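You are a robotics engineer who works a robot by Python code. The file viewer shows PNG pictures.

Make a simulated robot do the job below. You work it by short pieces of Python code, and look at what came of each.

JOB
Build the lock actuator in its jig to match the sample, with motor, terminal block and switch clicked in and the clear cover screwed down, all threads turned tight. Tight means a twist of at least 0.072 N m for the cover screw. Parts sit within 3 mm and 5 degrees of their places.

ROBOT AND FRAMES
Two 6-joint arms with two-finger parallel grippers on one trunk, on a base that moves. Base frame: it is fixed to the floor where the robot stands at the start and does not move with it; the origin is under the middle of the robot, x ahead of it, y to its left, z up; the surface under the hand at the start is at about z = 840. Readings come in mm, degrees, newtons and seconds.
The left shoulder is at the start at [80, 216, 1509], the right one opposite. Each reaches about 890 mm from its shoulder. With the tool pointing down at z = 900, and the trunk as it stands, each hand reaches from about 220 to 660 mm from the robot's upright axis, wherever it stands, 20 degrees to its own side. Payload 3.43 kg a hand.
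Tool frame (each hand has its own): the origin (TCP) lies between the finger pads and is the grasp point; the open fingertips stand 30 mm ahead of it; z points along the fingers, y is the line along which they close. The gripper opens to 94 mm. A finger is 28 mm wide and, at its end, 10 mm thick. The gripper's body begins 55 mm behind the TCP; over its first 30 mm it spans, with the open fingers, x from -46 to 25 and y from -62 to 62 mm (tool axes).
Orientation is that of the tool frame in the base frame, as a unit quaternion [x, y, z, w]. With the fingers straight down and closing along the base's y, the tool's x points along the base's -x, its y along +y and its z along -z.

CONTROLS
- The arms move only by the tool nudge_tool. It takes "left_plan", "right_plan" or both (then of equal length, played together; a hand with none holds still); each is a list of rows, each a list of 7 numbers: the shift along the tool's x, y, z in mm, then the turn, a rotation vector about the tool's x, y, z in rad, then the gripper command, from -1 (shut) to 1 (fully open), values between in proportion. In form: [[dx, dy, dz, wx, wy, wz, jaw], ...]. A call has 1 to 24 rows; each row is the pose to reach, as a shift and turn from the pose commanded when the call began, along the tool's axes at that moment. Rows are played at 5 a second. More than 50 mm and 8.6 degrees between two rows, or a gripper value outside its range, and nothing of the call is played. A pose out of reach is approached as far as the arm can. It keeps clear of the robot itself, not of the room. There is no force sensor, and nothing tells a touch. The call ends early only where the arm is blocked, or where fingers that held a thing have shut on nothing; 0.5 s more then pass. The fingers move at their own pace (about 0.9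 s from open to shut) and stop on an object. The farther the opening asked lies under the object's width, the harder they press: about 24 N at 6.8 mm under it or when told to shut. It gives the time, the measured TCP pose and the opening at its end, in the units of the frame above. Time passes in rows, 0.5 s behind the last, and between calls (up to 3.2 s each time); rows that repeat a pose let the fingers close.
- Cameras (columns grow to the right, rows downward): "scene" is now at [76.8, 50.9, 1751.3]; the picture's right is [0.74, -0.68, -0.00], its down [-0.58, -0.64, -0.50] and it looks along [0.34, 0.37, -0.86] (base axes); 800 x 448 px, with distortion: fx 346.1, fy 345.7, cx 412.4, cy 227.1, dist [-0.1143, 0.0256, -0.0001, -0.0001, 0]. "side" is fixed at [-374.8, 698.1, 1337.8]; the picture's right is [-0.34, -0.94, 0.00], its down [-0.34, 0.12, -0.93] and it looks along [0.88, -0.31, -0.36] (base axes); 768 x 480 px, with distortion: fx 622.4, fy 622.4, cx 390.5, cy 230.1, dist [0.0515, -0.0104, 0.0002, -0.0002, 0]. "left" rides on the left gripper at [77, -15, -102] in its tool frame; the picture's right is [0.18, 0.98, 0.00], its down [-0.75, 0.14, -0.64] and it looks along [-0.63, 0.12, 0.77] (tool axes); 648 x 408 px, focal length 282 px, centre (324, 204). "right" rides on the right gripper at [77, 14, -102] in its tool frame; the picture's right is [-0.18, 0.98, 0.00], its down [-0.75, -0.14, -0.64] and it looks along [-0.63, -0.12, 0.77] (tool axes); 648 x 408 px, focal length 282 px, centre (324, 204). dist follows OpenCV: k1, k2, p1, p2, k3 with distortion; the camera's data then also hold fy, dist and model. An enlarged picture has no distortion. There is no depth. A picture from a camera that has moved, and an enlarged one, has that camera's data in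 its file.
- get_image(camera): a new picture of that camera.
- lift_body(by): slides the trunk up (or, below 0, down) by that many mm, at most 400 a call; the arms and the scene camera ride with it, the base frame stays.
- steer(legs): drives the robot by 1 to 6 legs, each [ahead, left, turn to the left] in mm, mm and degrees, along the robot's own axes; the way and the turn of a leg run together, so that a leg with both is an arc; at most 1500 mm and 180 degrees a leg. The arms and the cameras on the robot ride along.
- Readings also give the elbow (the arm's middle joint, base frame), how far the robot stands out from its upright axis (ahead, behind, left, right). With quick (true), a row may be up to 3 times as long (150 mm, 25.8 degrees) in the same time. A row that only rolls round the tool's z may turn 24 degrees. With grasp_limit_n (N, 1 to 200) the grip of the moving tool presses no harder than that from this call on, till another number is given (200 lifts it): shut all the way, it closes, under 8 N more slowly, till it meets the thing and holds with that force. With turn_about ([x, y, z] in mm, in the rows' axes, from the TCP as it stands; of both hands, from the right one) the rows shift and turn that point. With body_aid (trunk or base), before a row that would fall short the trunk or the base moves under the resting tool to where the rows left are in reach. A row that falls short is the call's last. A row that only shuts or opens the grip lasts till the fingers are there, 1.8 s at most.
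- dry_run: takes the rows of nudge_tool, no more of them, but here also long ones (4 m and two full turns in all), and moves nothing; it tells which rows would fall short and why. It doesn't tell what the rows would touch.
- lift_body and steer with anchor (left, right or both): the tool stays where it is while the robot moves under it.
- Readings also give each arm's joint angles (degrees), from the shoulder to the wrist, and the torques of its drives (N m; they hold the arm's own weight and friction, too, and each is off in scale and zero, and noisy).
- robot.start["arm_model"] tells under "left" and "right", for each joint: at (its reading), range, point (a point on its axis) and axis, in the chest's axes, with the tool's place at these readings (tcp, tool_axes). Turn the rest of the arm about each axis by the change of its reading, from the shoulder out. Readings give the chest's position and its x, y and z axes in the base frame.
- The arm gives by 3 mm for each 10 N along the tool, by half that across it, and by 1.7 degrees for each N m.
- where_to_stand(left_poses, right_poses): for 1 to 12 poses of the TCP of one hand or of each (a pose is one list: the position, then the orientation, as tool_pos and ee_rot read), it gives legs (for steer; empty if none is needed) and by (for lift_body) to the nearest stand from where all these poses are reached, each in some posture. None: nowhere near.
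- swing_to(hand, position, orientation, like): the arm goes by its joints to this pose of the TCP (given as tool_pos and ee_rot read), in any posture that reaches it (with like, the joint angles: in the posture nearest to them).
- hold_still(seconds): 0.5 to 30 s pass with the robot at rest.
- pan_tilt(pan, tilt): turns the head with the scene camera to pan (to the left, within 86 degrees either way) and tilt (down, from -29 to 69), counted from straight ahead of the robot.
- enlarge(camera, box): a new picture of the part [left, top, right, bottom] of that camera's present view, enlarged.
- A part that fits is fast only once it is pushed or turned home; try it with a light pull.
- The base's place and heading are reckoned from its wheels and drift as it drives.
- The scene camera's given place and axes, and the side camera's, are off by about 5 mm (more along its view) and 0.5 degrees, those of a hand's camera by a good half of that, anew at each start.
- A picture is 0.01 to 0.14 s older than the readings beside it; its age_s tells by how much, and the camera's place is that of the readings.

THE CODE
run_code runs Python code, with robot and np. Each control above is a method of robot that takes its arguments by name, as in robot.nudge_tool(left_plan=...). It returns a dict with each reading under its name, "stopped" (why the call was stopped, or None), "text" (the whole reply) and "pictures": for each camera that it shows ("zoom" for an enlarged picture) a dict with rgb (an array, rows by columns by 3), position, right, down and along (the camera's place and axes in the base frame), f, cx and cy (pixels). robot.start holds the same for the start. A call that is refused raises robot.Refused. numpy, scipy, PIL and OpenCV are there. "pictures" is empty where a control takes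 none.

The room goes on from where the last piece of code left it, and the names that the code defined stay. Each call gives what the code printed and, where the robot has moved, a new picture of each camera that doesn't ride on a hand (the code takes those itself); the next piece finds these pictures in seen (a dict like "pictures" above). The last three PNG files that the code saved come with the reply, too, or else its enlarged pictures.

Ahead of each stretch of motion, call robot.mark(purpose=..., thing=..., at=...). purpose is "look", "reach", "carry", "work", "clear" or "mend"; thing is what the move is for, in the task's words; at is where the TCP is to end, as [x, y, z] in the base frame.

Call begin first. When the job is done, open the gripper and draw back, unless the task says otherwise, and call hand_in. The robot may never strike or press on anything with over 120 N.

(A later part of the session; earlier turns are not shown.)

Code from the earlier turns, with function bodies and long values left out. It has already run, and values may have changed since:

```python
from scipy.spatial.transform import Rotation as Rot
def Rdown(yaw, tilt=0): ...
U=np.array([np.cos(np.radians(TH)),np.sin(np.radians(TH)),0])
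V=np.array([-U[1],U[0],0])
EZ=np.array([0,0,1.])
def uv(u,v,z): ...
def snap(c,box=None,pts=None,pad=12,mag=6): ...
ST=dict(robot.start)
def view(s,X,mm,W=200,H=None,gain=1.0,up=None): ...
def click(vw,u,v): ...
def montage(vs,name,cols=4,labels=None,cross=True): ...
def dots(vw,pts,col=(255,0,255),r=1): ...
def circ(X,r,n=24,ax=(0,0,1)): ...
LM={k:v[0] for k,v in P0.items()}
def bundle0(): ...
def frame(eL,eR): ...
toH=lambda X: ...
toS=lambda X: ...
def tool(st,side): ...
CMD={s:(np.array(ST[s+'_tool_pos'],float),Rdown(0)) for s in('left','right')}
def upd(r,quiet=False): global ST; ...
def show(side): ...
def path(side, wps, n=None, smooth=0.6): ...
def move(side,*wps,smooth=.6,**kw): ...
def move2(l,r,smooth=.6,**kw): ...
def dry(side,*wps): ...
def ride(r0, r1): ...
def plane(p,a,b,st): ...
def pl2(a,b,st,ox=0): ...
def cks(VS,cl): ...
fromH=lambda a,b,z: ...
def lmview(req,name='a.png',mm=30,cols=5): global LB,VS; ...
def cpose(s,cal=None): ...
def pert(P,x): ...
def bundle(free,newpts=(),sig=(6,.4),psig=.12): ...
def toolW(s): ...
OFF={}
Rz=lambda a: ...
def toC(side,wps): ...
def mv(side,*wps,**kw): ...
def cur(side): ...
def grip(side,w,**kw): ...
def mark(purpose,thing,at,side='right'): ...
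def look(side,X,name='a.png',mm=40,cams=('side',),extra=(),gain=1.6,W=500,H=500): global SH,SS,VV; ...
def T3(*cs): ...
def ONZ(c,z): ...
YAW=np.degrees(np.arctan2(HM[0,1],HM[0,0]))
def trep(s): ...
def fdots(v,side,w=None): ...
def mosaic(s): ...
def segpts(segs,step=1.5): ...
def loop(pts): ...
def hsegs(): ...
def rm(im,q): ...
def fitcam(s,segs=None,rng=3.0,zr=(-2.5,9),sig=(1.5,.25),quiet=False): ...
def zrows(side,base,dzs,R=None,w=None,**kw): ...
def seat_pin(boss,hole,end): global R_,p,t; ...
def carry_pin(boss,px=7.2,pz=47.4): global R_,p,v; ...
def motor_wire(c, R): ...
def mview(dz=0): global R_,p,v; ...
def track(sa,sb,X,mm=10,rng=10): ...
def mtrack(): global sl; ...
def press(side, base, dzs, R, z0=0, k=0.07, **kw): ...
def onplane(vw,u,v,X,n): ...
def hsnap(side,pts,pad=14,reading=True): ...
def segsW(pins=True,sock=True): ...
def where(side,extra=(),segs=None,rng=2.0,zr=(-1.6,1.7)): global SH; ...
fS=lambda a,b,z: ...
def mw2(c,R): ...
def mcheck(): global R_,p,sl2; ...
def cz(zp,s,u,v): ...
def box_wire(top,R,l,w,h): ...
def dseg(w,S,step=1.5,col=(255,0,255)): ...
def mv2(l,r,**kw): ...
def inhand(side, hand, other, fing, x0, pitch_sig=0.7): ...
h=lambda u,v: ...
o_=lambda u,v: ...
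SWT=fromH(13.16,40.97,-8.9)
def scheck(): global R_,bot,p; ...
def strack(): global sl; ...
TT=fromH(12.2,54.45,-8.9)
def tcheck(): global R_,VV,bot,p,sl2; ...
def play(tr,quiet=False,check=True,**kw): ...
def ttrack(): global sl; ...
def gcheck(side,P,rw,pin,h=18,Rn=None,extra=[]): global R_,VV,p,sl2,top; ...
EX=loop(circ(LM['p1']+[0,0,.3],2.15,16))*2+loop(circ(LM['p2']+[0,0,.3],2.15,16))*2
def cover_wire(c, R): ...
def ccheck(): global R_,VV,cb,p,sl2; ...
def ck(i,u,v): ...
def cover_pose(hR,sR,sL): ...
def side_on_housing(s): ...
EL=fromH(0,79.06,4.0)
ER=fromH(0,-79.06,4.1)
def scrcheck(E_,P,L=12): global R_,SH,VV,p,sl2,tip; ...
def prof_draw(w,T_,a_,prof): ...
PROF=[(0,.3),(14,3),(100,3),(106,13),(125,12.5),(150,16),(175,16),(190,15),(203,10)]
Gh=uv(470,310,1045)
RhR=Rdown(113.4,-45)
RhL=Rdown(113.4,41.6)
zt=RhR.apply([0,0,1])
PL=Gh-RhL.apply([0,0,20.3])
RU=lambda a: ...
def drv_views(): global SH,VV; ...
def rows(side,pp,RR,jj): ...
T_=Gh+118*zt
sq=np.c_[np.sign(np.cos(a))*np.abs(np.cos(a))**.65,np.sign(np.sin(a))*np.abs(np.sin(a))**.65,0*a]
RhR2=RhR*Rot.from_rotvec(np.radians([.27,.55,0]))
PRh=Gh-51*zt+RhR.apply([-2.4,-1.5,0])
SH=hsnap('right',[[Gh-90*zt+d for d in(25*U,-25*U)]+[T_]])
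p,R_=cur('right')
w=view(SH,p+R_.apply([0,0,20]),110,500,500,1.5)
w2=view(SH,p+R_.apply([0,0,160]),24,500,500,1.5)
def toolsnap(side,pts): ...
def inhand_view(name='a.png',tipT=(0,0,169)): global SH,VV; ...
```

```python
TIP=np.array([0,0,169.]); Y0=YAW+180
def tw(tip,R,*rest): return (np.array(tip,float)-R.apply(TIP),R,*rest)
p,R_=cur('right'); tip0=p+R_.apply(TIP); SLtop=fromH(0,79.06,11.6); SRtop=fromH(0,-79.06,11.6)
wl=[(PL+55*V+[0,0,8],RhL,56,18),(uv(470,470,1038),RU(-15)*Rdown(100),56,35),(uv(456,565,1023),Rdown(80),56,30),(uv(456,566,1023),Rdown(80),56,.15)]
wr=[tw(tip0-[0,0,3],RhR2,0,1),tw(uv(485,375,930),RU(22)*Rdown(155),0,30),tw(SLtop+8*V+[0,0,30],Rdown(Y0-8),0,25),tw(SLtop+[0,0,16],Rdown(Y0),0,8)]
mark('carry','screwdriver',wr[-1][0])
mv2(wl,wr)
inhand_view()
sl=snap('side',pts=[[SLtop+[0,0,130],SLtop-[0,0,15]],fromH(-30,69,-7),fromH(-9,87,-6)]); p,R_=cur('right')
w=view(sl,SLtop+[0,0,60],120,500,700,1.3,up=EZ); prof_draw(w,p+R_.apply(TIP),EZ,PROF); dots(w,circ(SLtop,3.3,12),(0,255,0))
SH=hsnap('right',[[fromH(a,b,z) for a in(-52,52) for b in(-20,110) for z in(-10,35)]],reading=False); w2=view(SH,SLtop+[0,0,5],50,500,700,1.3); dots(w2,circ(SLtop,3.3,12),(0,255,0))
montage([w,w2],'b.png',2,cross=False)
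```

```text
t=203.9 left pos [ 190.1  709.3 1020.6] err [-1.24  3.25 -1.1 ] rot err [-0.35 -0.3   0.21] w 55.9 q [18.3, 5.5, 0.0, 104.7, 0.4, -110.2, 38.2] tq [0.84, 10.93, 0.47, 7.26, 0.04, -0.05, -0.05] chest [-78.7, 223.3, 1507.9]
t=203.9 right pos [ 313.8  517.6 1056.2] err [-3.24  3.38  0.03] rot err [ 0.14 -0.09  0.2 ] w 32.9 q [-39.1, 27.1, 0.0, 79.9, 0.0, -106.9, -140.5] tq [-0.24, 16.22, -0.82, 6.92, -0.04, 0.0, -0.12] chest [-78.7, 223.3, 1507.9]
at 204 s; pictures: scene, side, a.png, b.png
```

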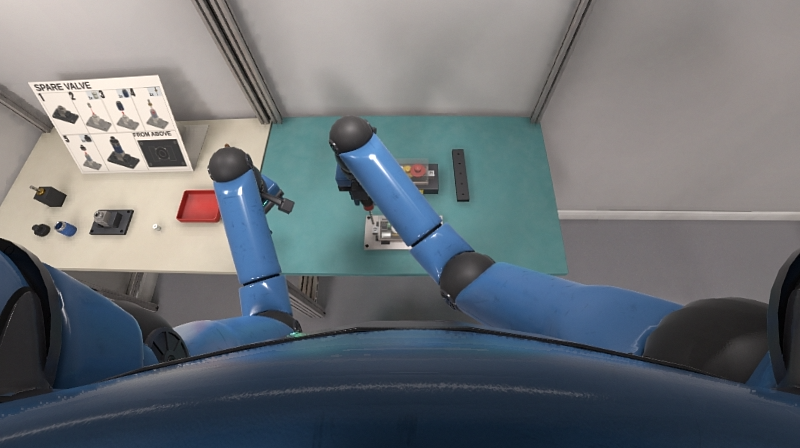

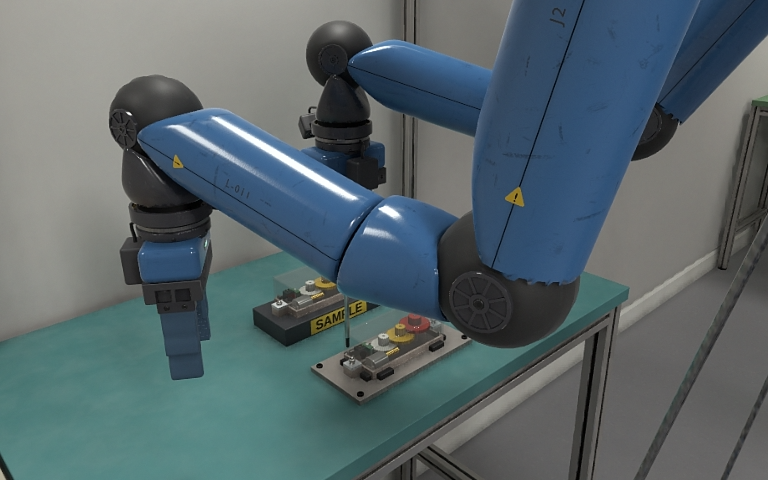

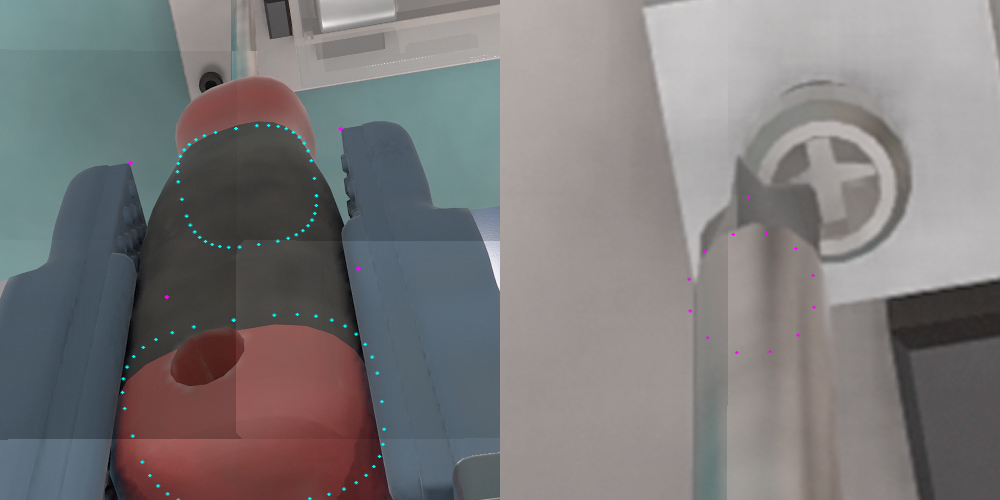

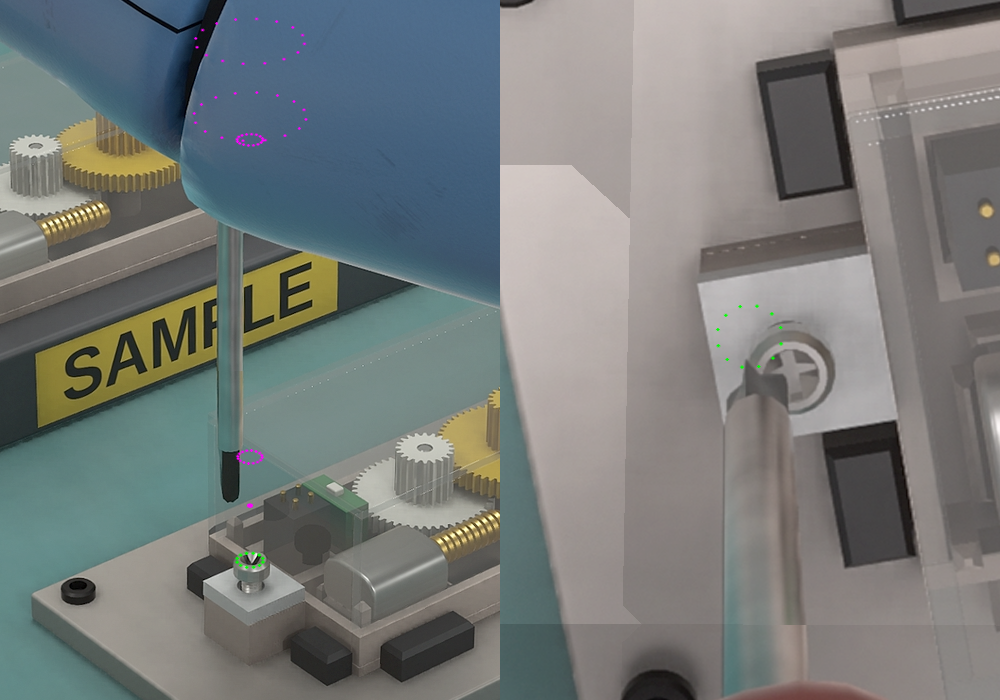

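```python
SE=[]
for k in(1,-1): SE+=[(fromH(-9,69*k,4),fromH(-9,87*k,4)),(fromH(9,69*k,4),fromH(9,87*k,4)),(fromH(-9,87*k,4),fromH(9,87*k,4))]
SEG4=[(fromH(*a),fromH(*b)) for a,b in hsegs() if abs(a[1])<69.5]+EX+loop(circ(LM['p3'],1.45,16))*2+box_wire(SWT+[0,0,19],Rz(YAW),18,7.5,19)[:4]+box_wire(TT+[0,0,22.1],Rz(YAW),12,12,22)[:4]+SE*2
X=ONZ(click(w2,297,372),SLtop[2]); print(X-SLtop)
OFF['right'][0]=OFF['right'][0]-(X-SLtop)
def dcheck(Stop,fit=True,name='a.png'):
    global p,R_,SH,sl,VV
    SH=hsnap('right',[[fromH(a,b,z) for a in(-35,35) for b in(-95,95) for z in(0,35)]],reading=False)
    p,R_=fitcam(SH,SEG4,2,(-2,2.1)) if fit else toolW(SH)
    sl=snap('side',pts=[[Stop+[0,0,45],Stop-[0,0,15]],fromH(-30,69,-7),fromH(-9,87,-6)]); s2=side_on_housing(sl)
    tip=p+R_.apply(TIP); print('tip by hand',toH(tip)); m=(tip+Stop)/2
    VV=[view(SH,m,22,500,560,1.3),view(s2,m+[0,0,3],30,500,560,1.4,up=EZ)]
    for w in VV: dots(w,[tip]+list(circ(p+R_.apply(TIP*(1-16/TIP[2])),3,12)),r=.8); dots(w,circ(Stop,3.3,12),(0,255,0),r=.8)
    montage(VV,name,2,cross=False)
dcheck(SLtop)
```

```text
[-2.53 -5.58  0.  ]
fit 711 of 752 inl 469 med px 0.71 x [ 1.55 -0.83 -1.83  0.03  0.3   0.05]
toolW [ 318.41  514.06 1055.93] off [ 1.36 -0.16 -0.24] rot [ 0.03  0.3  -0.25] | vs reading [ 4.61 -3.54 -0.27]
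housing shift [-2.56  2.35  0.32] [ 0.32 -0.    0.89]
tip by hand [ 4.37 82.44 26.16]
at 204 s; pictures: a.png
```

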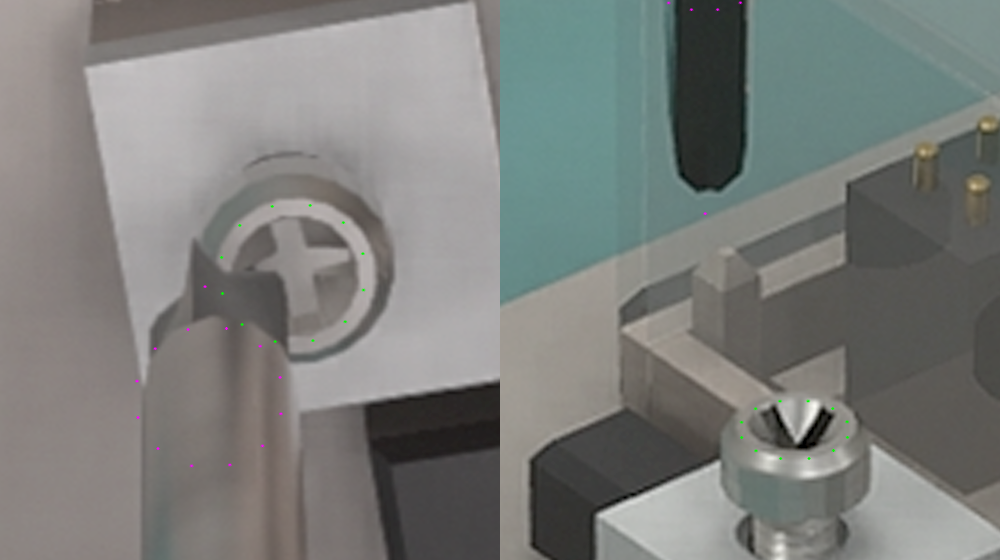

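```python
def ray2(c):
    o,M=cpose(c[0]); d=M@np.r_[c[1],1]; return o,d/np.linalg.norm(d)
def tip_from(h1,h2,s1):
    o,d1=ray2(ck(0,*h1));_,d2=ray2(ck(0,*h2)); n=np.cross(d1,d2); o2,d=ray2(ck(1,*s1)); return o2+d*((o-o2)@n)/(d@n)
tipW=tip_from((219,290),(223,560),(710,186)); Sx=T3(ck(0,296,273),ck(1,796,423)); print('tip',toH(tipW),'screw',toH(Sx),T3.res)
TIP=R_.inv().apply(tipW-p); print('TIP',TIP)
o,d=ray2(ck(0,221,389.5)); ot=R_.inv().apply(o-p); dt=R_.inv().apply(d); print('ring',[ot+dt*(TIP[2]-s_-ot[2])/dt[2] for s_ in(14,16)])
OFF['right'][0]=p-CMD['right'][0]; ROT_ERR=R_*CMD['right'][1].inv()
Y0=YAW+180-4; R0_=Rdown(Y0)
base=cur('right')[0]+(Sx-tipW)+ (cur('right')[1].apply(TIP)-R0_.apply(TIP))   # TCP with the tip level with the screw's top
mark('reach','cover screw',base)
mv('right',(base+[0,0,7],R0_,0,4),(base+[0,0,2],R0_,0,2.5),smooth=.3)
dcheck(SLtop)
```

```text
tip [ 4.72 81.79 27.7 ] screw [ 0.1  78.88 11.95] 0.016108180618026255
TIP [  0.34   0.64 167.46]
ring [array([  0.11,   0.52, 153.46]), array([  0.72,   0.6 , 151.46])]
t=205.7 right pos [ 312.7  513.4 1041.2] err [-1.3   3.64 -1.22] rot err [-0.   -0.    0.33] w 32.9 q [-39.2, 25.9, 0.0, 79.3, 0.1, -105.2, -136.7] tq [-0.07, 16.28, -0.6, 6.78, -0.06, 0.21, -0.13] chest [-78.8, 223.3, 1507.9]
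fit 680 of 752 inl 451 med px 0.56 x [ 0.7   0.53 -0.67 -0.01  0.32  0.28]
toolW [ 315.58  509.73 1041.95] off [ 1.58 -0.03 -0.47] rot [-0.01  0.32 -0.02] | vs reading [ 2.88 -3.67  0.75]
housing shift [0.22 0.51 0.35] [ 0.32 -0.01  0.89]
tip by hand [ 0.25 78.81 13.72]
at 206 s; pictures: scene, side, a.png
```

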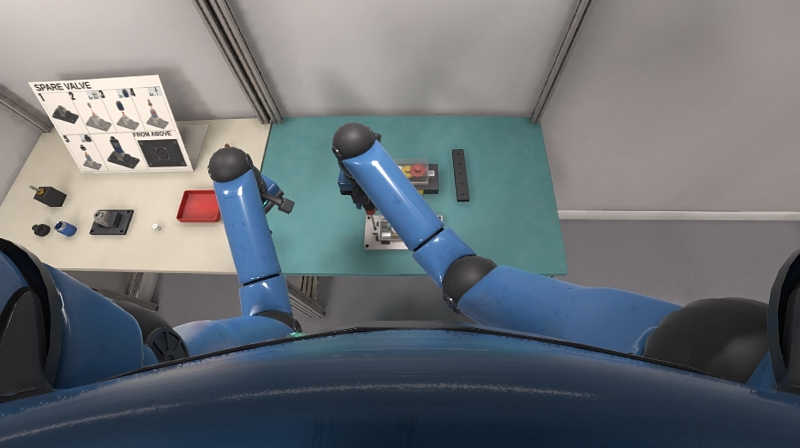

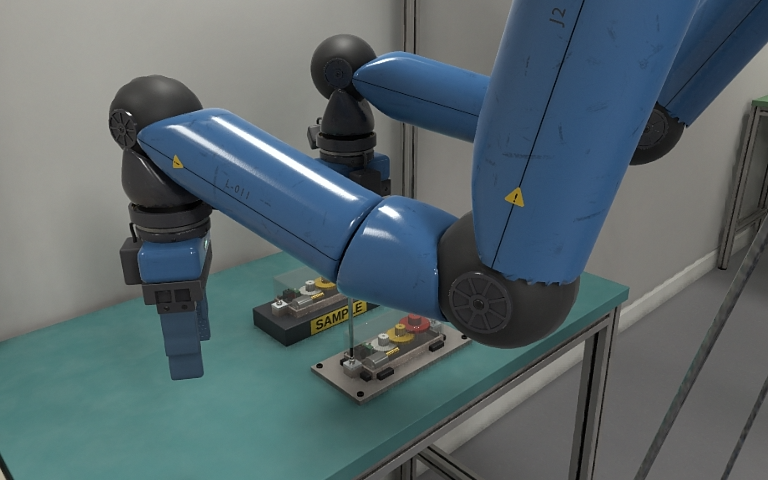

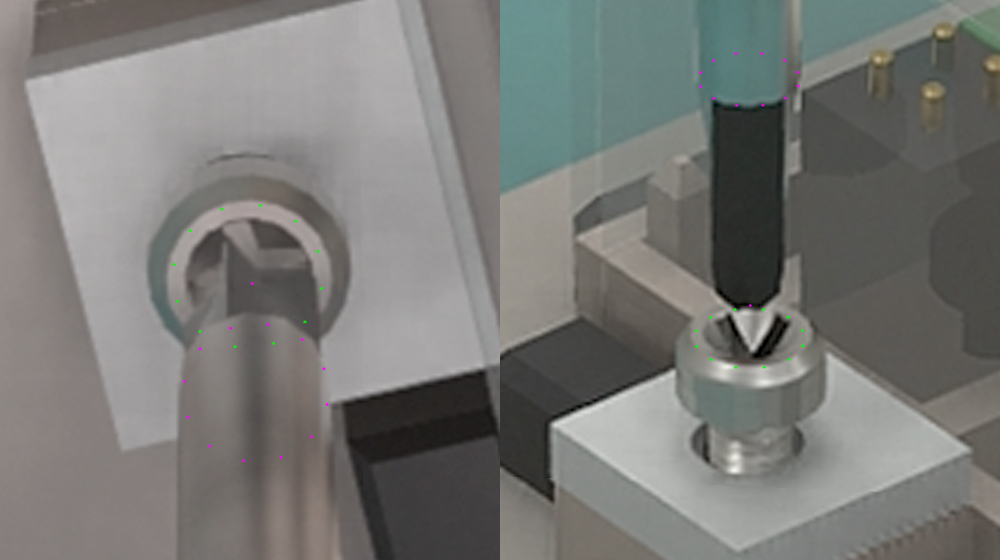

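```python
OFF['right'][0]=p-CMD['right'][0]
AXL=cur('right')[0]+R0_.apply(TIP)+(Sx-(p+R_.apply(TIP)))   # commanded tip place that puts the real tip on the screw's top centre
REFS=sl; SCR={'top':Sx.copy(),'ax':AXL,'ref':sl}
def turn(seq,**kw):
    # seq: (yaw, dz of the tip from the screw's first top)
    Rs_=[Rdown(y) for y,_ in seq]; P=[SCR['ax']+[0,0,z]-R.apply(TIP)-OFF['right'][0] for R,(_,z) in zip(Rs_,seq)]
    SCR['yaw'],SCR['z']=seq[-1]
    return play({'right':(np.array(P),Rot.concatenate([OFF['right'][1].inv()*R for R in Rs_]),np.zeros(len(seq)))},**kw)
def sview(name='a.png'):
    global VV,sl,SH
    S_=SCR['top']; SH=hsnap('right',[[S_,S_+[0,0,20]]],reading=False); sl=snap('side',pts=[[S_+[0,0,25],S_-[0,0,15]]])
    o=cpose(sl)[0]; f_=(o-S_)*[1,1,0]; f_/=np.linalg.norm(f_)
    print('   bit',track(SCR['ref'],sl,S_+[0,0,17.8]+3*f_,7,12),'head',track(SCR['ref'],sl,S_+4.5*f_-[0,0,1.6],4,6),'ear',track(SCR['ref'],sl,S_+12.5*f_-[0,0,9],6,3))
    VV=[view(SH,S_,22,500,450,1.3),view(sl,S_+[0,0,2],30,500,450,1.4,up=EZ)]
    montage(VV,name,2,cross=False)
mark('work','cover screw',AXL-R0_.apply(TIP)-[0,0,6])
turn([(Y0,z) for z in(0,-2,-4,-5.5)]); sview()
```

```text
t=206.7 right pos [ 310.5  513.  1036.3] err [-3.34  3.24  1.14] rot err [-0.13  0.09  0.33] w 32.9 q [-39.2, 26.0, 0.0, 78.4, 0.1, -104.4, -136.6] tq [-0.14, 13.52, -1.03, 5.41, -0.1, 0.49, -0.06] chest [-77.6, 222.7, 1509.4]
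   bit [ 0.19 -5.1   0.87] head [-0.01 -0.04  0.98] ear [ 0.02 -0.07  0.84]
at 207 s; pictures: scene, side, a.png
```

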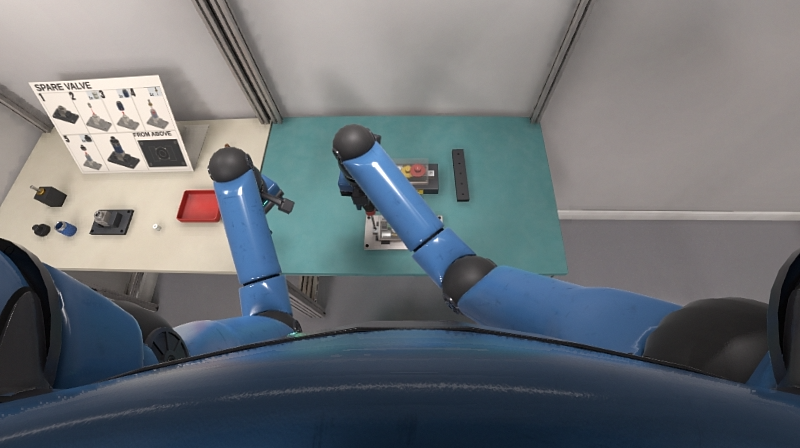

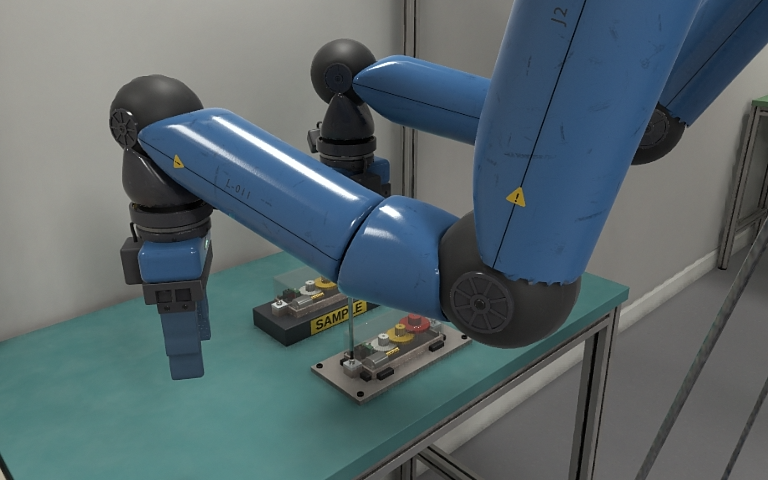

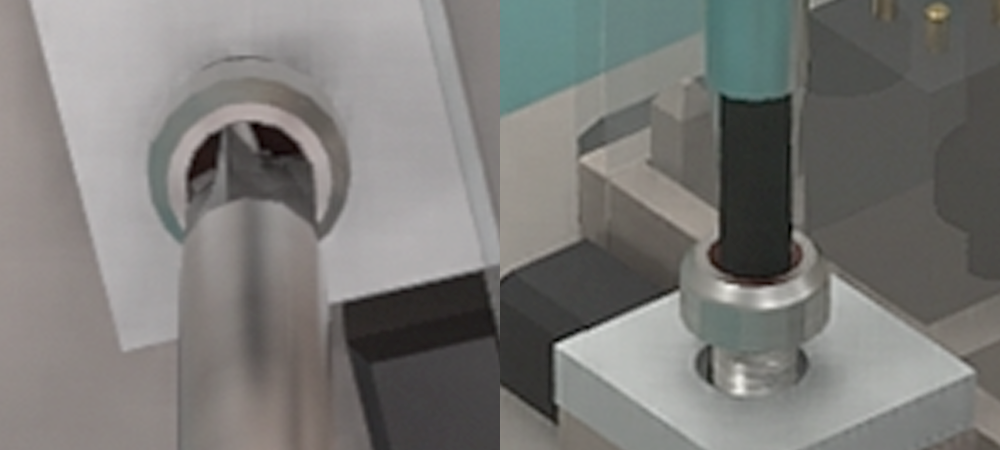

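```python
def stroke(dy,z1,step=20,**kw):
    y0,z0=SCR['yaw'],SCR['z']; n=int(np.ceil(abs(dy)/step)); f=np.arange(1,n+1)/n
    if n>3: f=np.r_[.45/n,(np.arange(1,n)+.3*(1-np.arange(1,n)/n*2))/n+.25/n,1]; f=np.cumsum(np.r_[.5,np.ones(n-1),.5])/n
    return turn([(y0+dy*k,z0+(z1-z0)*k) for k in f],**kw)
SCR['z']=-6.8
try: stroke(-180,-7.3)
except robot.Refused as e: print('refused',e)
sview()
```

```text
t=209.1 right pos [ 311.9  511.8 1036. ] err [-3.    3.03  2.64] rot err [0.3  0.28 0.33] w 32.9 q [-38.9, 25.7, 0.0, 78.7, 0.4, -104.2, 43.1] tq [-0.17, 12.03, -0.68, 5.17, -0.03, 0.37, -0.05] chest [-77.6, 222.7, 1509.3]
   bit [ 0.25 -5.41  0.87] head [-0.06 -0.4   0.99] ear [-0.03 -0.02  0.81]
at 209 s; pictures: scene, side, a.png
```

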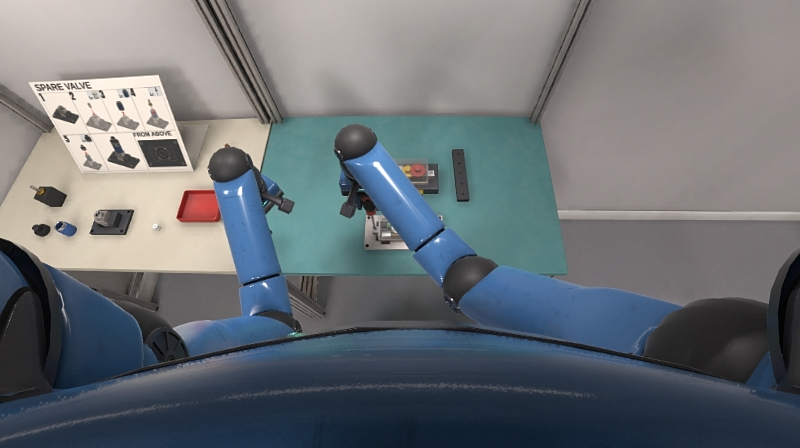

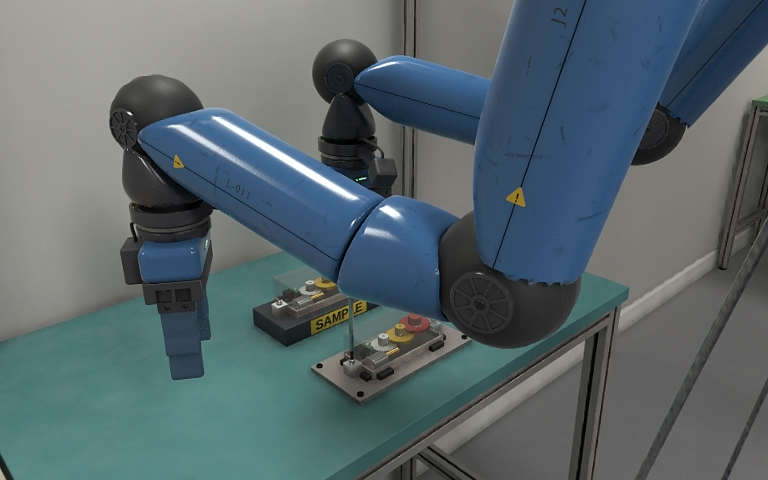

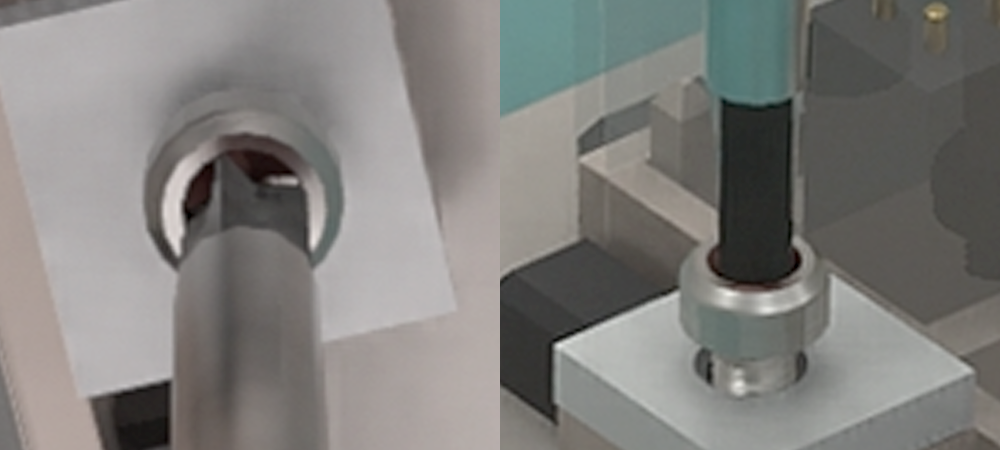

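```python
stroke(-97,-7.6)
def rewind(depth,yaw):
    y0=SCR['yaw']; up=-depth+2; n=int(np.ceil(abs(yaw-y0)/23.5)); f=np.cumsum(np.r_[.5,np.ones(n-1),.5])/n
    return turn([(y0+3,-depth-3),(y0+5,up-1),(y0+6,up)]+[(y0+6+(yaw-y0-6)*k,up) for k in f])
rewind(.6,Y0); dcheck(SLtop)
```

```text
t=210.6 right pos [ 311.1  513.6 1036.7] err [-2.71  4.8   3.64] rot err [ 0.09 -0.07  0.12] w 32.9 q [-39.2, 25.8, 0.0, 78.5, 0.0, -104.2, 140.4] tq [0.54, 12.76, -0.86, 4.79, 0.12, 0.47, -0.15] chest [-77.6, 222.6, 1509.3]
t=214.2 right pos [ 311.2  513.5 1042. ] err [-2.64  3.74 -0.06] rot err [ 0.09  0.13 -0.12] w 32.9 q [-39.2, 25.9, 0.0, 79.4, 0.2, -105.2, -136.3] tq [-0.16, 14.98, -0.86, 7.13, 0.02, 0.14, -0.05] chest [-76.8, 224.9, 1508.7]
fit 681 of 752 inl 450 med px 0.7 x [ 0.3   0.09 -0.3   0.07  0.42 -0.03]
toolW [ 314.97  510.   1041.82] off [ 1.14  0.24 -0.23] rot [ 0.07  0.42 -0.33] | vs reading [ 3.77 -3.5  -0.18]
housing shift [0.35 0.14 0.39] [0.33 0.02 0.88]
tip by hand [-0.35 79.65 13.6 ]
at 214 s; pictures: scene, side, a.png
```

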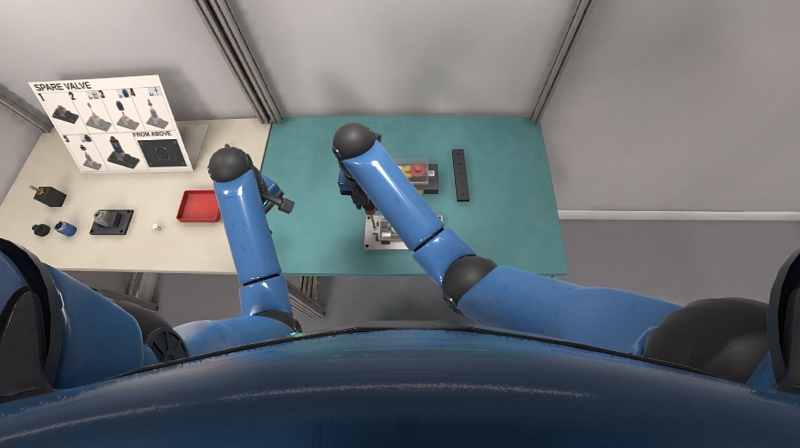

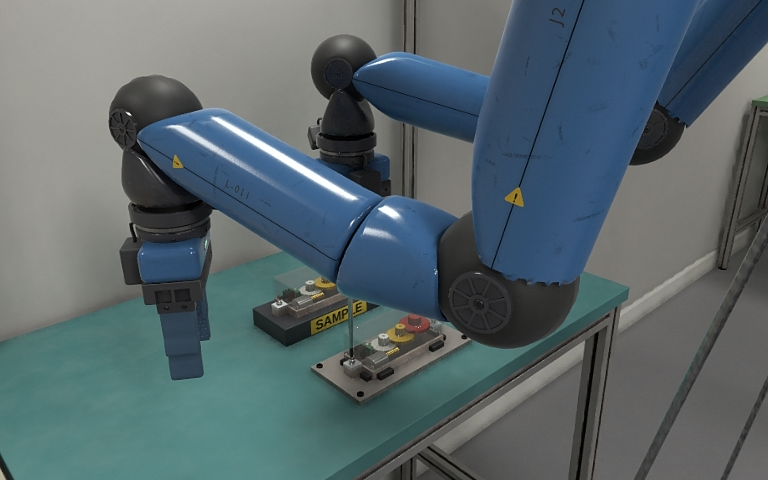

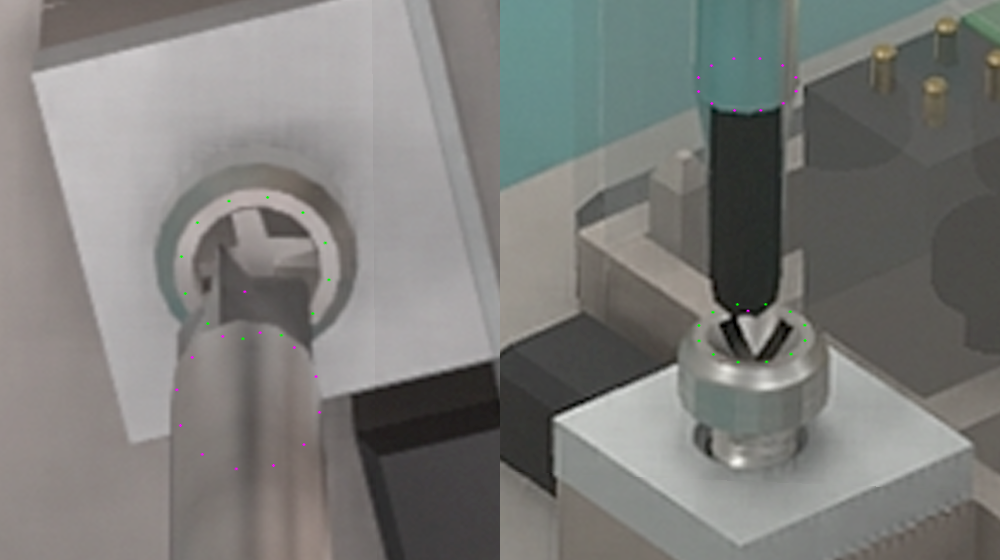

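```python
import inspect
print({k:(v if k!='ref' else '..') for k,v in SCR.items()}, Y0)
show('right')
print(ST.keys())
sview()
```

```text
{'top': array([315.01, 509.2 , 872.73]), 'ax': array([315.94, 509.24, 872.73]), 'ref': '..', 'yaw': np.float64(199.40395236203494), 'z': 1.4} 199.40395236203494
t=214.2 right pos [ 311.2  513.5 1042. ] err [-2.64  3.74 -0.06] rot err [ 0.09  0.13 -0.12] w 32.9 q [-39.2, 25.9, 0.0, 79.4, 0.2, -105.2, -136.3] tq [-0.16, 14.98, -0.86, 7.13, 0.02, 0.14, -0.05] chest [-76.8, 224.9, 1508.7]
dict_keys(['stopped', 'text', 't', 'left_tool_pos', 'left_ee_rot', 'left_width', 'left_joint angles', 'left_joint torques', 'left_elbow', 'right_tool_pos', 'right_ee_rot', 'right_width', 'right_joint angles', 'right_joint torques', 'right_elbow', 'trunk travel left (down, up)', 'robot x, y, heading', 'stands out', 'chest position', 'chest axes', 'head pan, tilt', 'pictures', 'arm_model', "left joints allow a turn about the tool's z of", "right joints allow a turn about the tool's z of", 'right hand out of reach, approached as far as the arm can'])
   bit [-0.25 -0.81  0.92] head [ 0.02 -0.55  0.97] ear [-0.04  0.    0.72]
at 214 s; pictures: a.png
```

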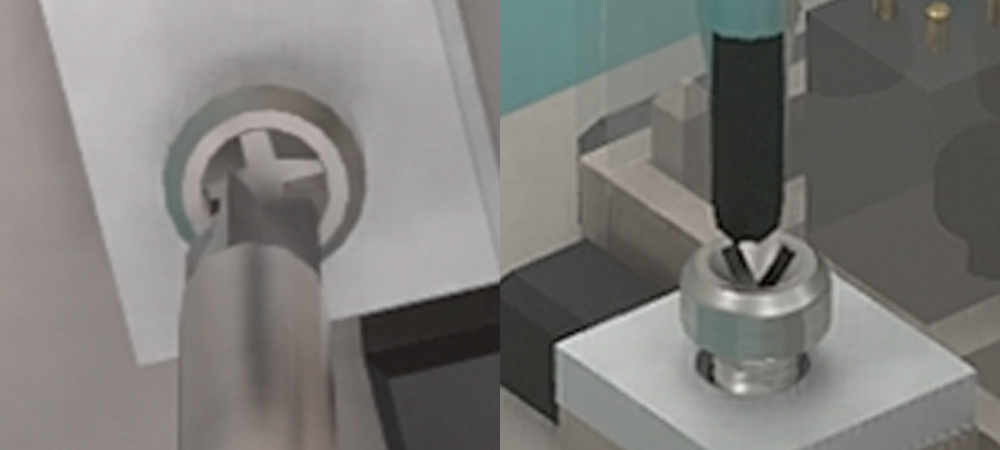

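```python
SCR['ax']=SCR['ax']+(fromH(.3,-.5,0)-fromH(0,0,0))
mark('work','left cover screw',SCR['ax']+[0,0,160])
depth=0.6
turn([(Y0,-depth+0.5),(Y0,-depth-2.5),(Y0,-depth-5.5)])
show('right'); sview()
```

```text
t=215.0 right pos [ 312.4  512.  1036.1] err [-1.91  2.58  1.54] rot err [ 0.07  0.25 -0.01] w 32.9 q [-39.0, 25.9, 0.0, 78.4, 0.3, -104.3, -136.5] tq [-0.81, 12.87, -0.31, 5.32, -0.22, 0.65, -0.11] chest [-78.6, 223.2, 1509.4]
t=215.0 right pos [ 312.4  512.  1036.1] err [-1.91  2.58  1.54] rot err [ 0.07  0.25 -0.01] w 32.9 q [-39.0, 25.9, 0.0, 78.4, 0.3, -104.3, -136.5] tq [-0.81, 12.87, -0.31, 5.32, -0.22, 0.65, -0.11] chest [-78.6, 223.2, 1509.4]
   bit [ 0.17 -5.58  0.87] head [-0.02 -0.56  0.97] ear [ 0.16 -0.08  0.9 ]
at 215 s; pictures: scene, side, a.png
```

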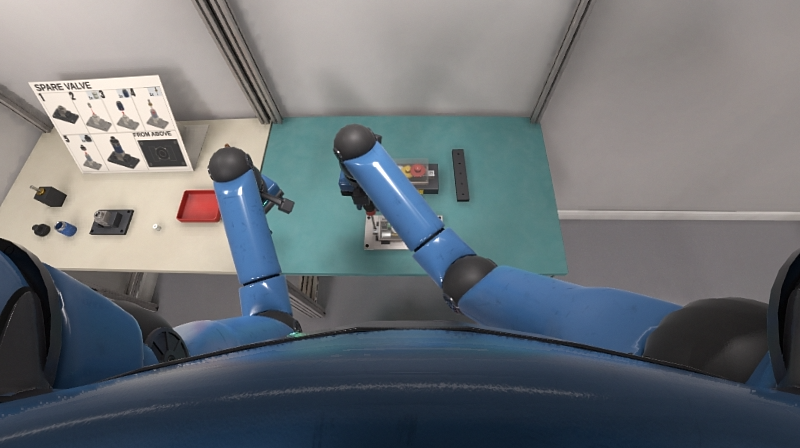

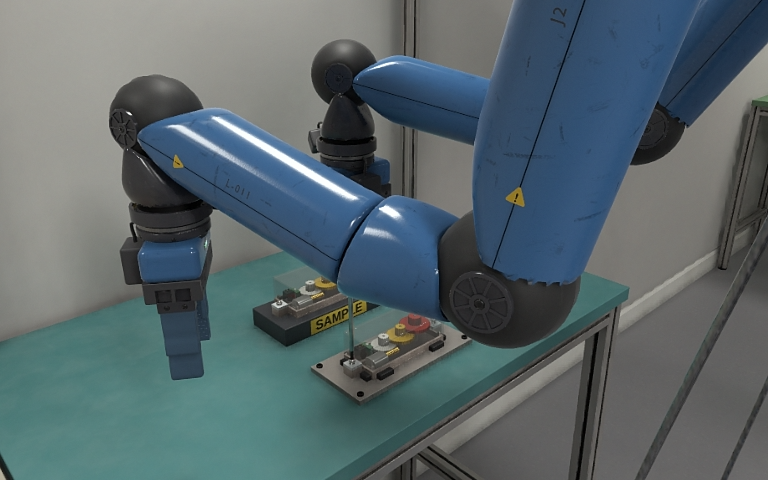

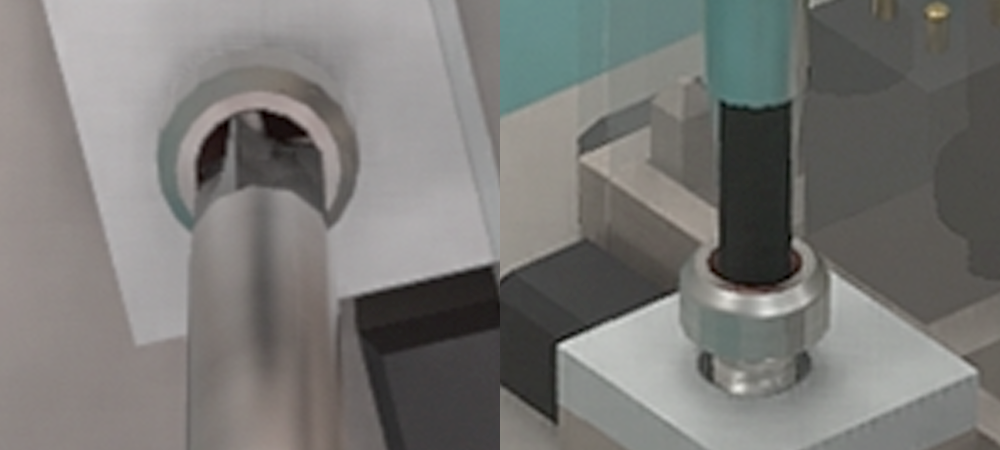

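```python
stroke(-277,-depth-.6-6.5); depth+=.6
sview('b.png')
def reseat(depth,yaw,push=5.5):
    y0=SCR['yaw']; up=-depth+2; n=int(np.ceil(abs(yaw-y0)/23.5)); f=np.cumsum(np.r_[.5,np.ones(n-1),.5])/n
    return turn([(y0+3,-depth-3),(y0+5,up-1),(y0+6,up)]+[(y0+6+(yaw-y0-6)*k,up) for k in f]+[(yaw,-depth+.7),(yaw,-depth-2.3),(yaw,-depth-push)])
```

```text
t=218.4 right pos [ 312.3  511.3 1036.1] err [-1.99  2.84  3.14] rot err [0.29 0.36 0.37] w 32.9 q [-38.9, 25.7, 0.0, 78.5, 0.4, -104.2, 140.0] tq [0.34, 11.95, -0.82, 5.46, -0.09, 0.51, -0.14] chest [-78.9, 223.0, 1509.2]
   bit [-0.04 -6.15  0.83] head [-0.12 -1.14  0.96] ear [ 0.12 -0.03  0.86]
at 218 s; pictures: scene, side, b.png
```

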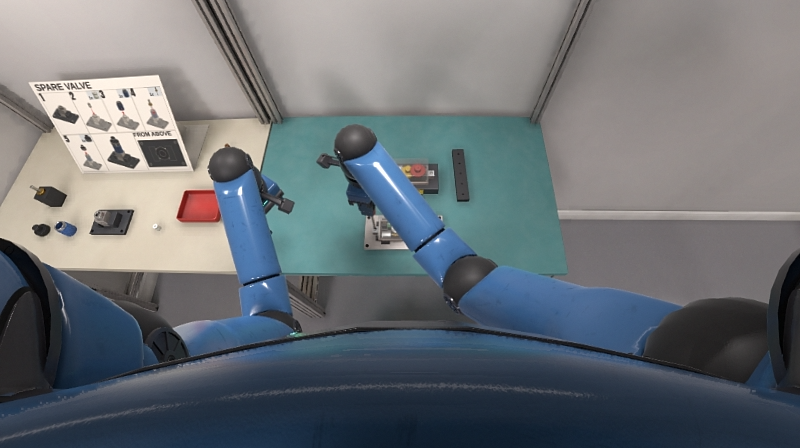

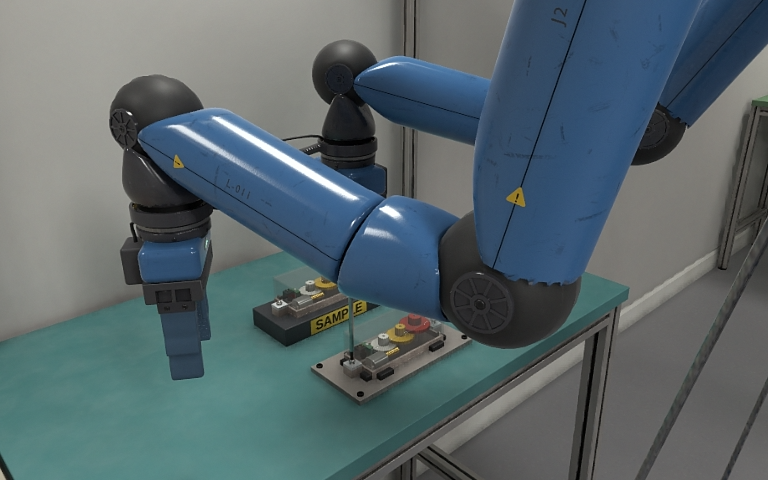

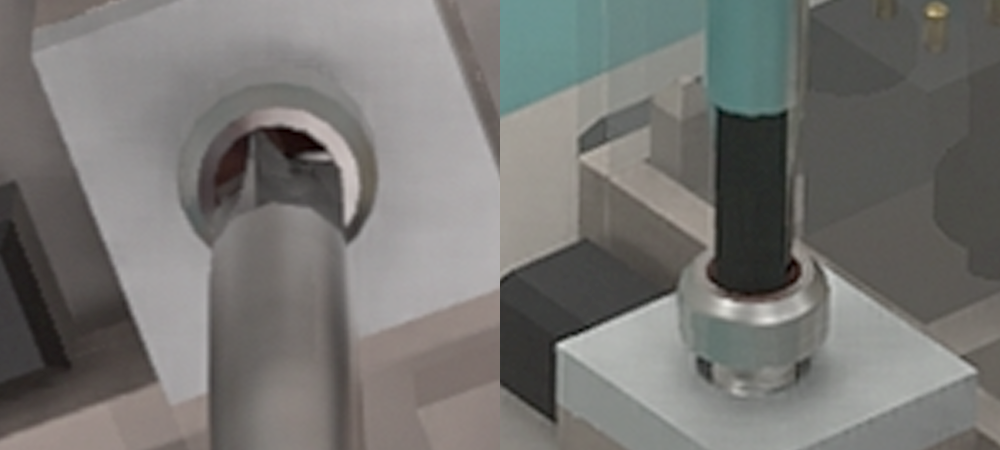

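```python
def strack():
    S_=SCR['top']; sl=snap('side',pts=[[S_+[0,0,25],S_-[0,0,15]]])
    o=cpose(sl)[0]; f_=(o-S_)*[1,1,0]; f_/=np.linalg.norm(f_)
    b=track(SCR['ref'],sl,S_+[0,0,17.8]+3*f_,7,12); h=track(SCR['ref'],sl,S_+4.5*f_-[0,0,1.6],4,6)
    print('   bit',b,'head',h); return b,h
for k in range(2):
    reseat(depth,Y0)
    b,h=strack()
    if b[1]-h[1]>-4.75: print('not seated'); break
    stroke(-277,-depth-.6-6.5); depth+=.6
    strack()
sview()
```

```text
t=222.6 right pos [ 311.3  511.8 1037.4] err [-3.01  2.38  3.44] rot err [0.05 0.36 0.33] w 32.9 q [-39.0, 25.8, 0.0, 78.3, 0.4, -104.2, -136.7] tq [0.17, 13.18, -0.49, 6.11, -0.1, 0.27, -0.13] chest [-78.8, 223.2, 1509.3]
   bit [ 0.15 -6.25  0.87] head [-0.01 -1.21  0.98]
t=226.0 right pos [ 312.1  511.7 1034.1] err [-2.19  3.24  1.74] rot err [0.14 0.18 0.12] w 32.9 q [-39.0, 25.8, 0.0, 78.3, 0.3, -104.1, 140.4] tq [-0.31, 12.76, -0.93, 4.97, -0.16, 0.48, -0.12] chest [-78.9, 222.8, 1509.2]
   bit [-0.05 -6.81  0.84] head [-0.11 -1.8   0.98]
t=230.0 right pos [ 311.6  513.5 1034.6] err [-2.71  4.08  1.24] rot err [ 0.19  0.27 -0.01] w 32.9 q [-39.0, 25.8, 0.0, 78.2, 0.3, -104.1, -136.6] tq [0.22, 12.65, -0.86, 5.84, -0.09, 0.27, -0.16] chest [-78.8, 223.2, 1509.4]
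   bit [ 0.07 -6.71  0.85] head [-0.17 -1.68  0.98]
t=233.3 right pos [ 311.2  512.6 1033.7] err [-3.09  4.14  1.94] rot err [0.23 0.11 0.21] w 32.9 q [-39.0, 25.7, 0.0, 78.3, 0.2, -103.9, 140.2] tq [-0.31, 12.69, -0.78, 4.96, -0.03, 0.52, -0.08] chest [-78.8, 222.9, 1509.2]
   bit [-0.19 -7.25  0.86] head [-0.25 -2.24  0.96]
   bit [-0.19 -7.25  0.85] head [-0.25 -2.24  0.96] ear [-0.08  0.06  0.84]
at 233 s; pictures: scene, side, a.png
```

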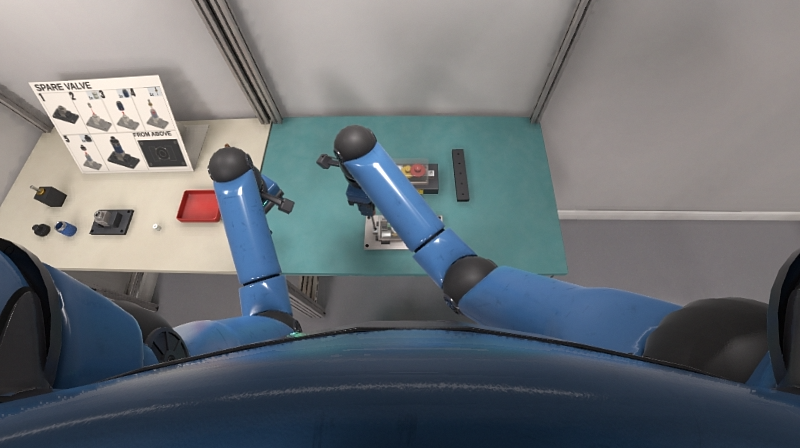

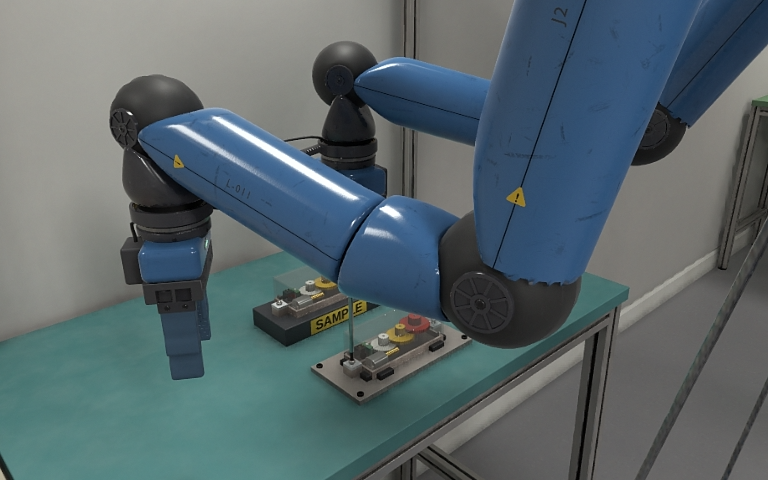

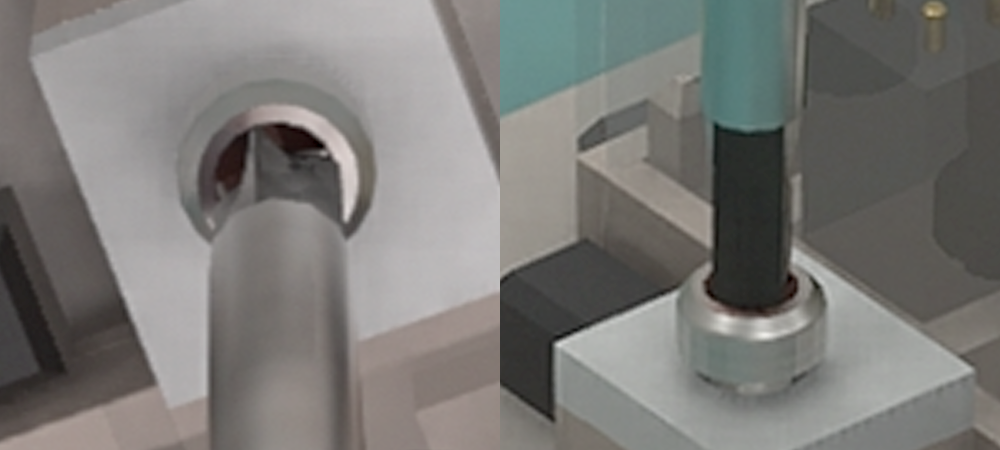

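```python
print(toH(EL),toH(ER),toH(SLtop),toH(SRtop),depth)
S_=SCR['top']; sl=snap('side',pts=[[S_+[0,0,15],S_-[0,0,15]]])
Ss=fS(0,79,6); ss=snap('side',pts=[[Ss+[0,0,15],Ss-[0,0,15]]])
VV=[view(SCR['ref'],S_-[0,0,6],20,600,600,1.4,up=EZ),view(sl,S_-[0,0,6],20,600,600,1.4,up=EZ),view(ss,Ss,20,600,600,1.4,up=EZ)]
montage(VV,'a.png',3,cross=False)
o=cpose(sl)[0]; d=o-S_; print(np.degrees(np.arcsin(d[2]/np.linalg.norm(d)))); d=o-Ss; print(np.degrees(np.arcsin(d[2]/np.linalg.norm(d))))
```

```text
[-0.   79.06  4.  ] [  0.   -79.06   4.1 ] [-0.   79.06 11.6 ] [  0.   -79.06  11.6 ] 2.4
32.935197533457334
27.631936278121024
at 233 s; pictures: a.png
```

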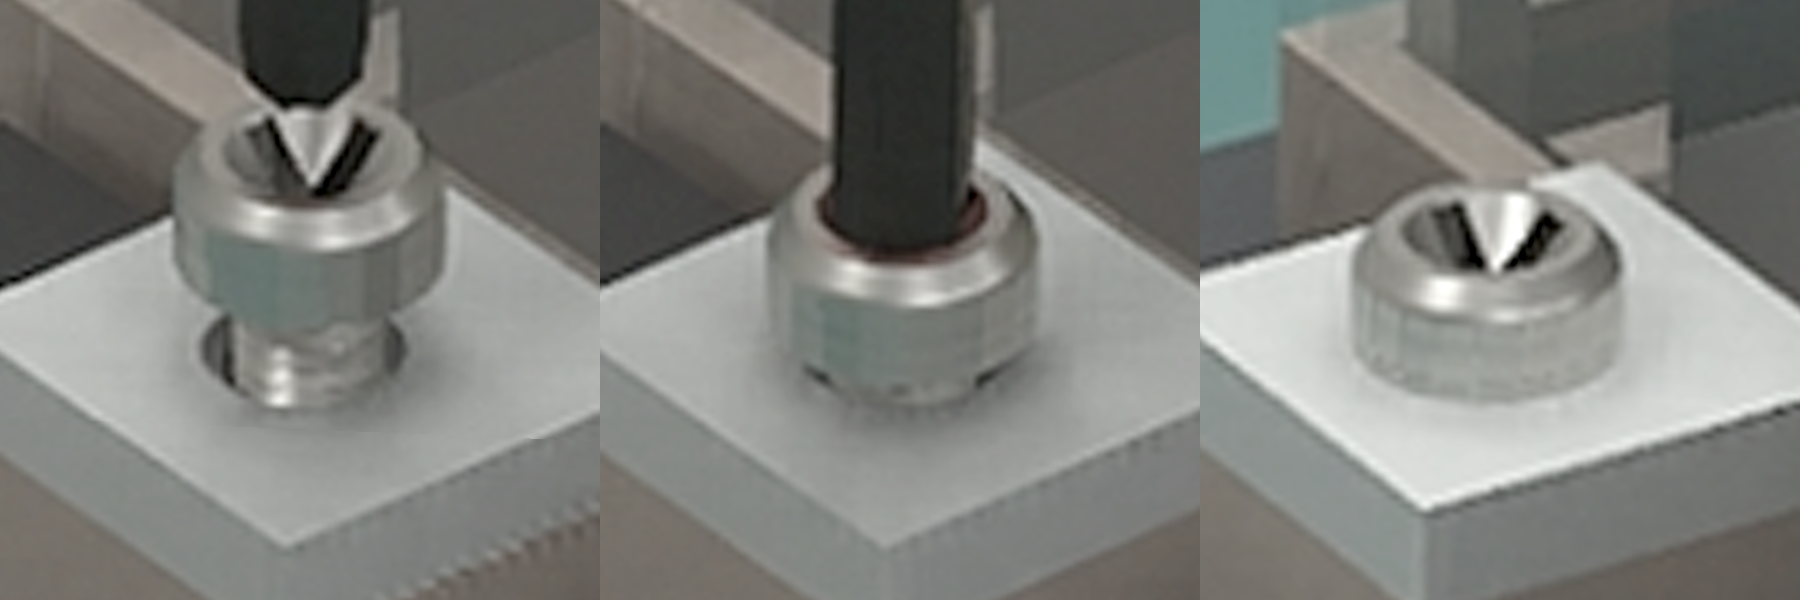

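```python
reseat(depth,Y0); b,h=strack()
assert b[1]-h[1]<-4.75
stroke(-277,-depth-.6-6.5); depth+=.55; strack()
reseat(depth,Y0); b,h=strack()
assert b[1]-h[1]<-4.75
stroke(-157,-depth-.35-6.5); strack()
def gapview():
    global VV,sl
    S_=SCR['top']; sl=snap('side',pts=[[S_+[0,0,15],S_-[0,0,15]]]); SH=hsnap('right',[[S_,S_+[0,0,20]]],reading=False)
    VV=[view(SCR['ref'],S_-[0,0,6],20,600,600,1.4,up=EZ),view(sl,S_-[0,0,6],20,600,600,1.4,up=EZ),view(SH,S_,22,600,600,1.3)]
    montage(VV,'a.png',3,cross=False)
gapview()
```

```text
t=237.4 right pos [ 311.1  512.2 1034.8] err [-3.21  2.78  2.04] rot err [ 0.09  0.13 -0.01] w 32.9 q [-39.1, 25.8, 0.0, 78.1, 0.2, -104.0, -136.4] tq [-0.05, 12.6, -1.09, 5.7, -0.23, 0.58, -0.08] chest [-79.0, 222.9, 1509.3]
   bit [ 0.24 -7.37  0.88] head [ 0.02 -2.35  0.95]
t=240.8 right pos [ 313.   511.9 1033.3] err [-1.29  3.44  2.14] rot err [0.23 0.11 0.37] w 32.9 q [-39.0, 25.6, 0.0, 78.4, 0.3, -103.8, 140.1] tq [0.34, 11.91, -0.72, 5.09, -0.13, 0.5, -0.12] chest [-78.9, 222.9, 1509.2]
   bit [ 0.04 -7.97  0.88] head [-0.06 -2.93  0.96]
t=244.7 right pos [ 310.4  513.5 1033.7] err [-3.91  4.08  1.49] rot err [-0.02  0.11 -0.14] w 32.9 q [-39.1, 25.8, 0.0, 78.2, 0.2, -103.9, -136.3] tq [-0.3, 13.67, -0.42, 5.84, -0.17, 0.61, -0.07] chest [-78.5, 223.3, 1509.3]
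   bit [ 0.23 -7.64  0.87] head [-0.   -2.96  0.96]
Traceback (most recent call last):
  File "code123", line 5, in <module>
    assert b[1]-h[1]<-4.75
           ^^^^^^^^^^^^^^^
AssertionError
at 245 s; pictures: scene, side, 1707_zoom.png, 1711_zoom.png, 1715_zoom.png
```

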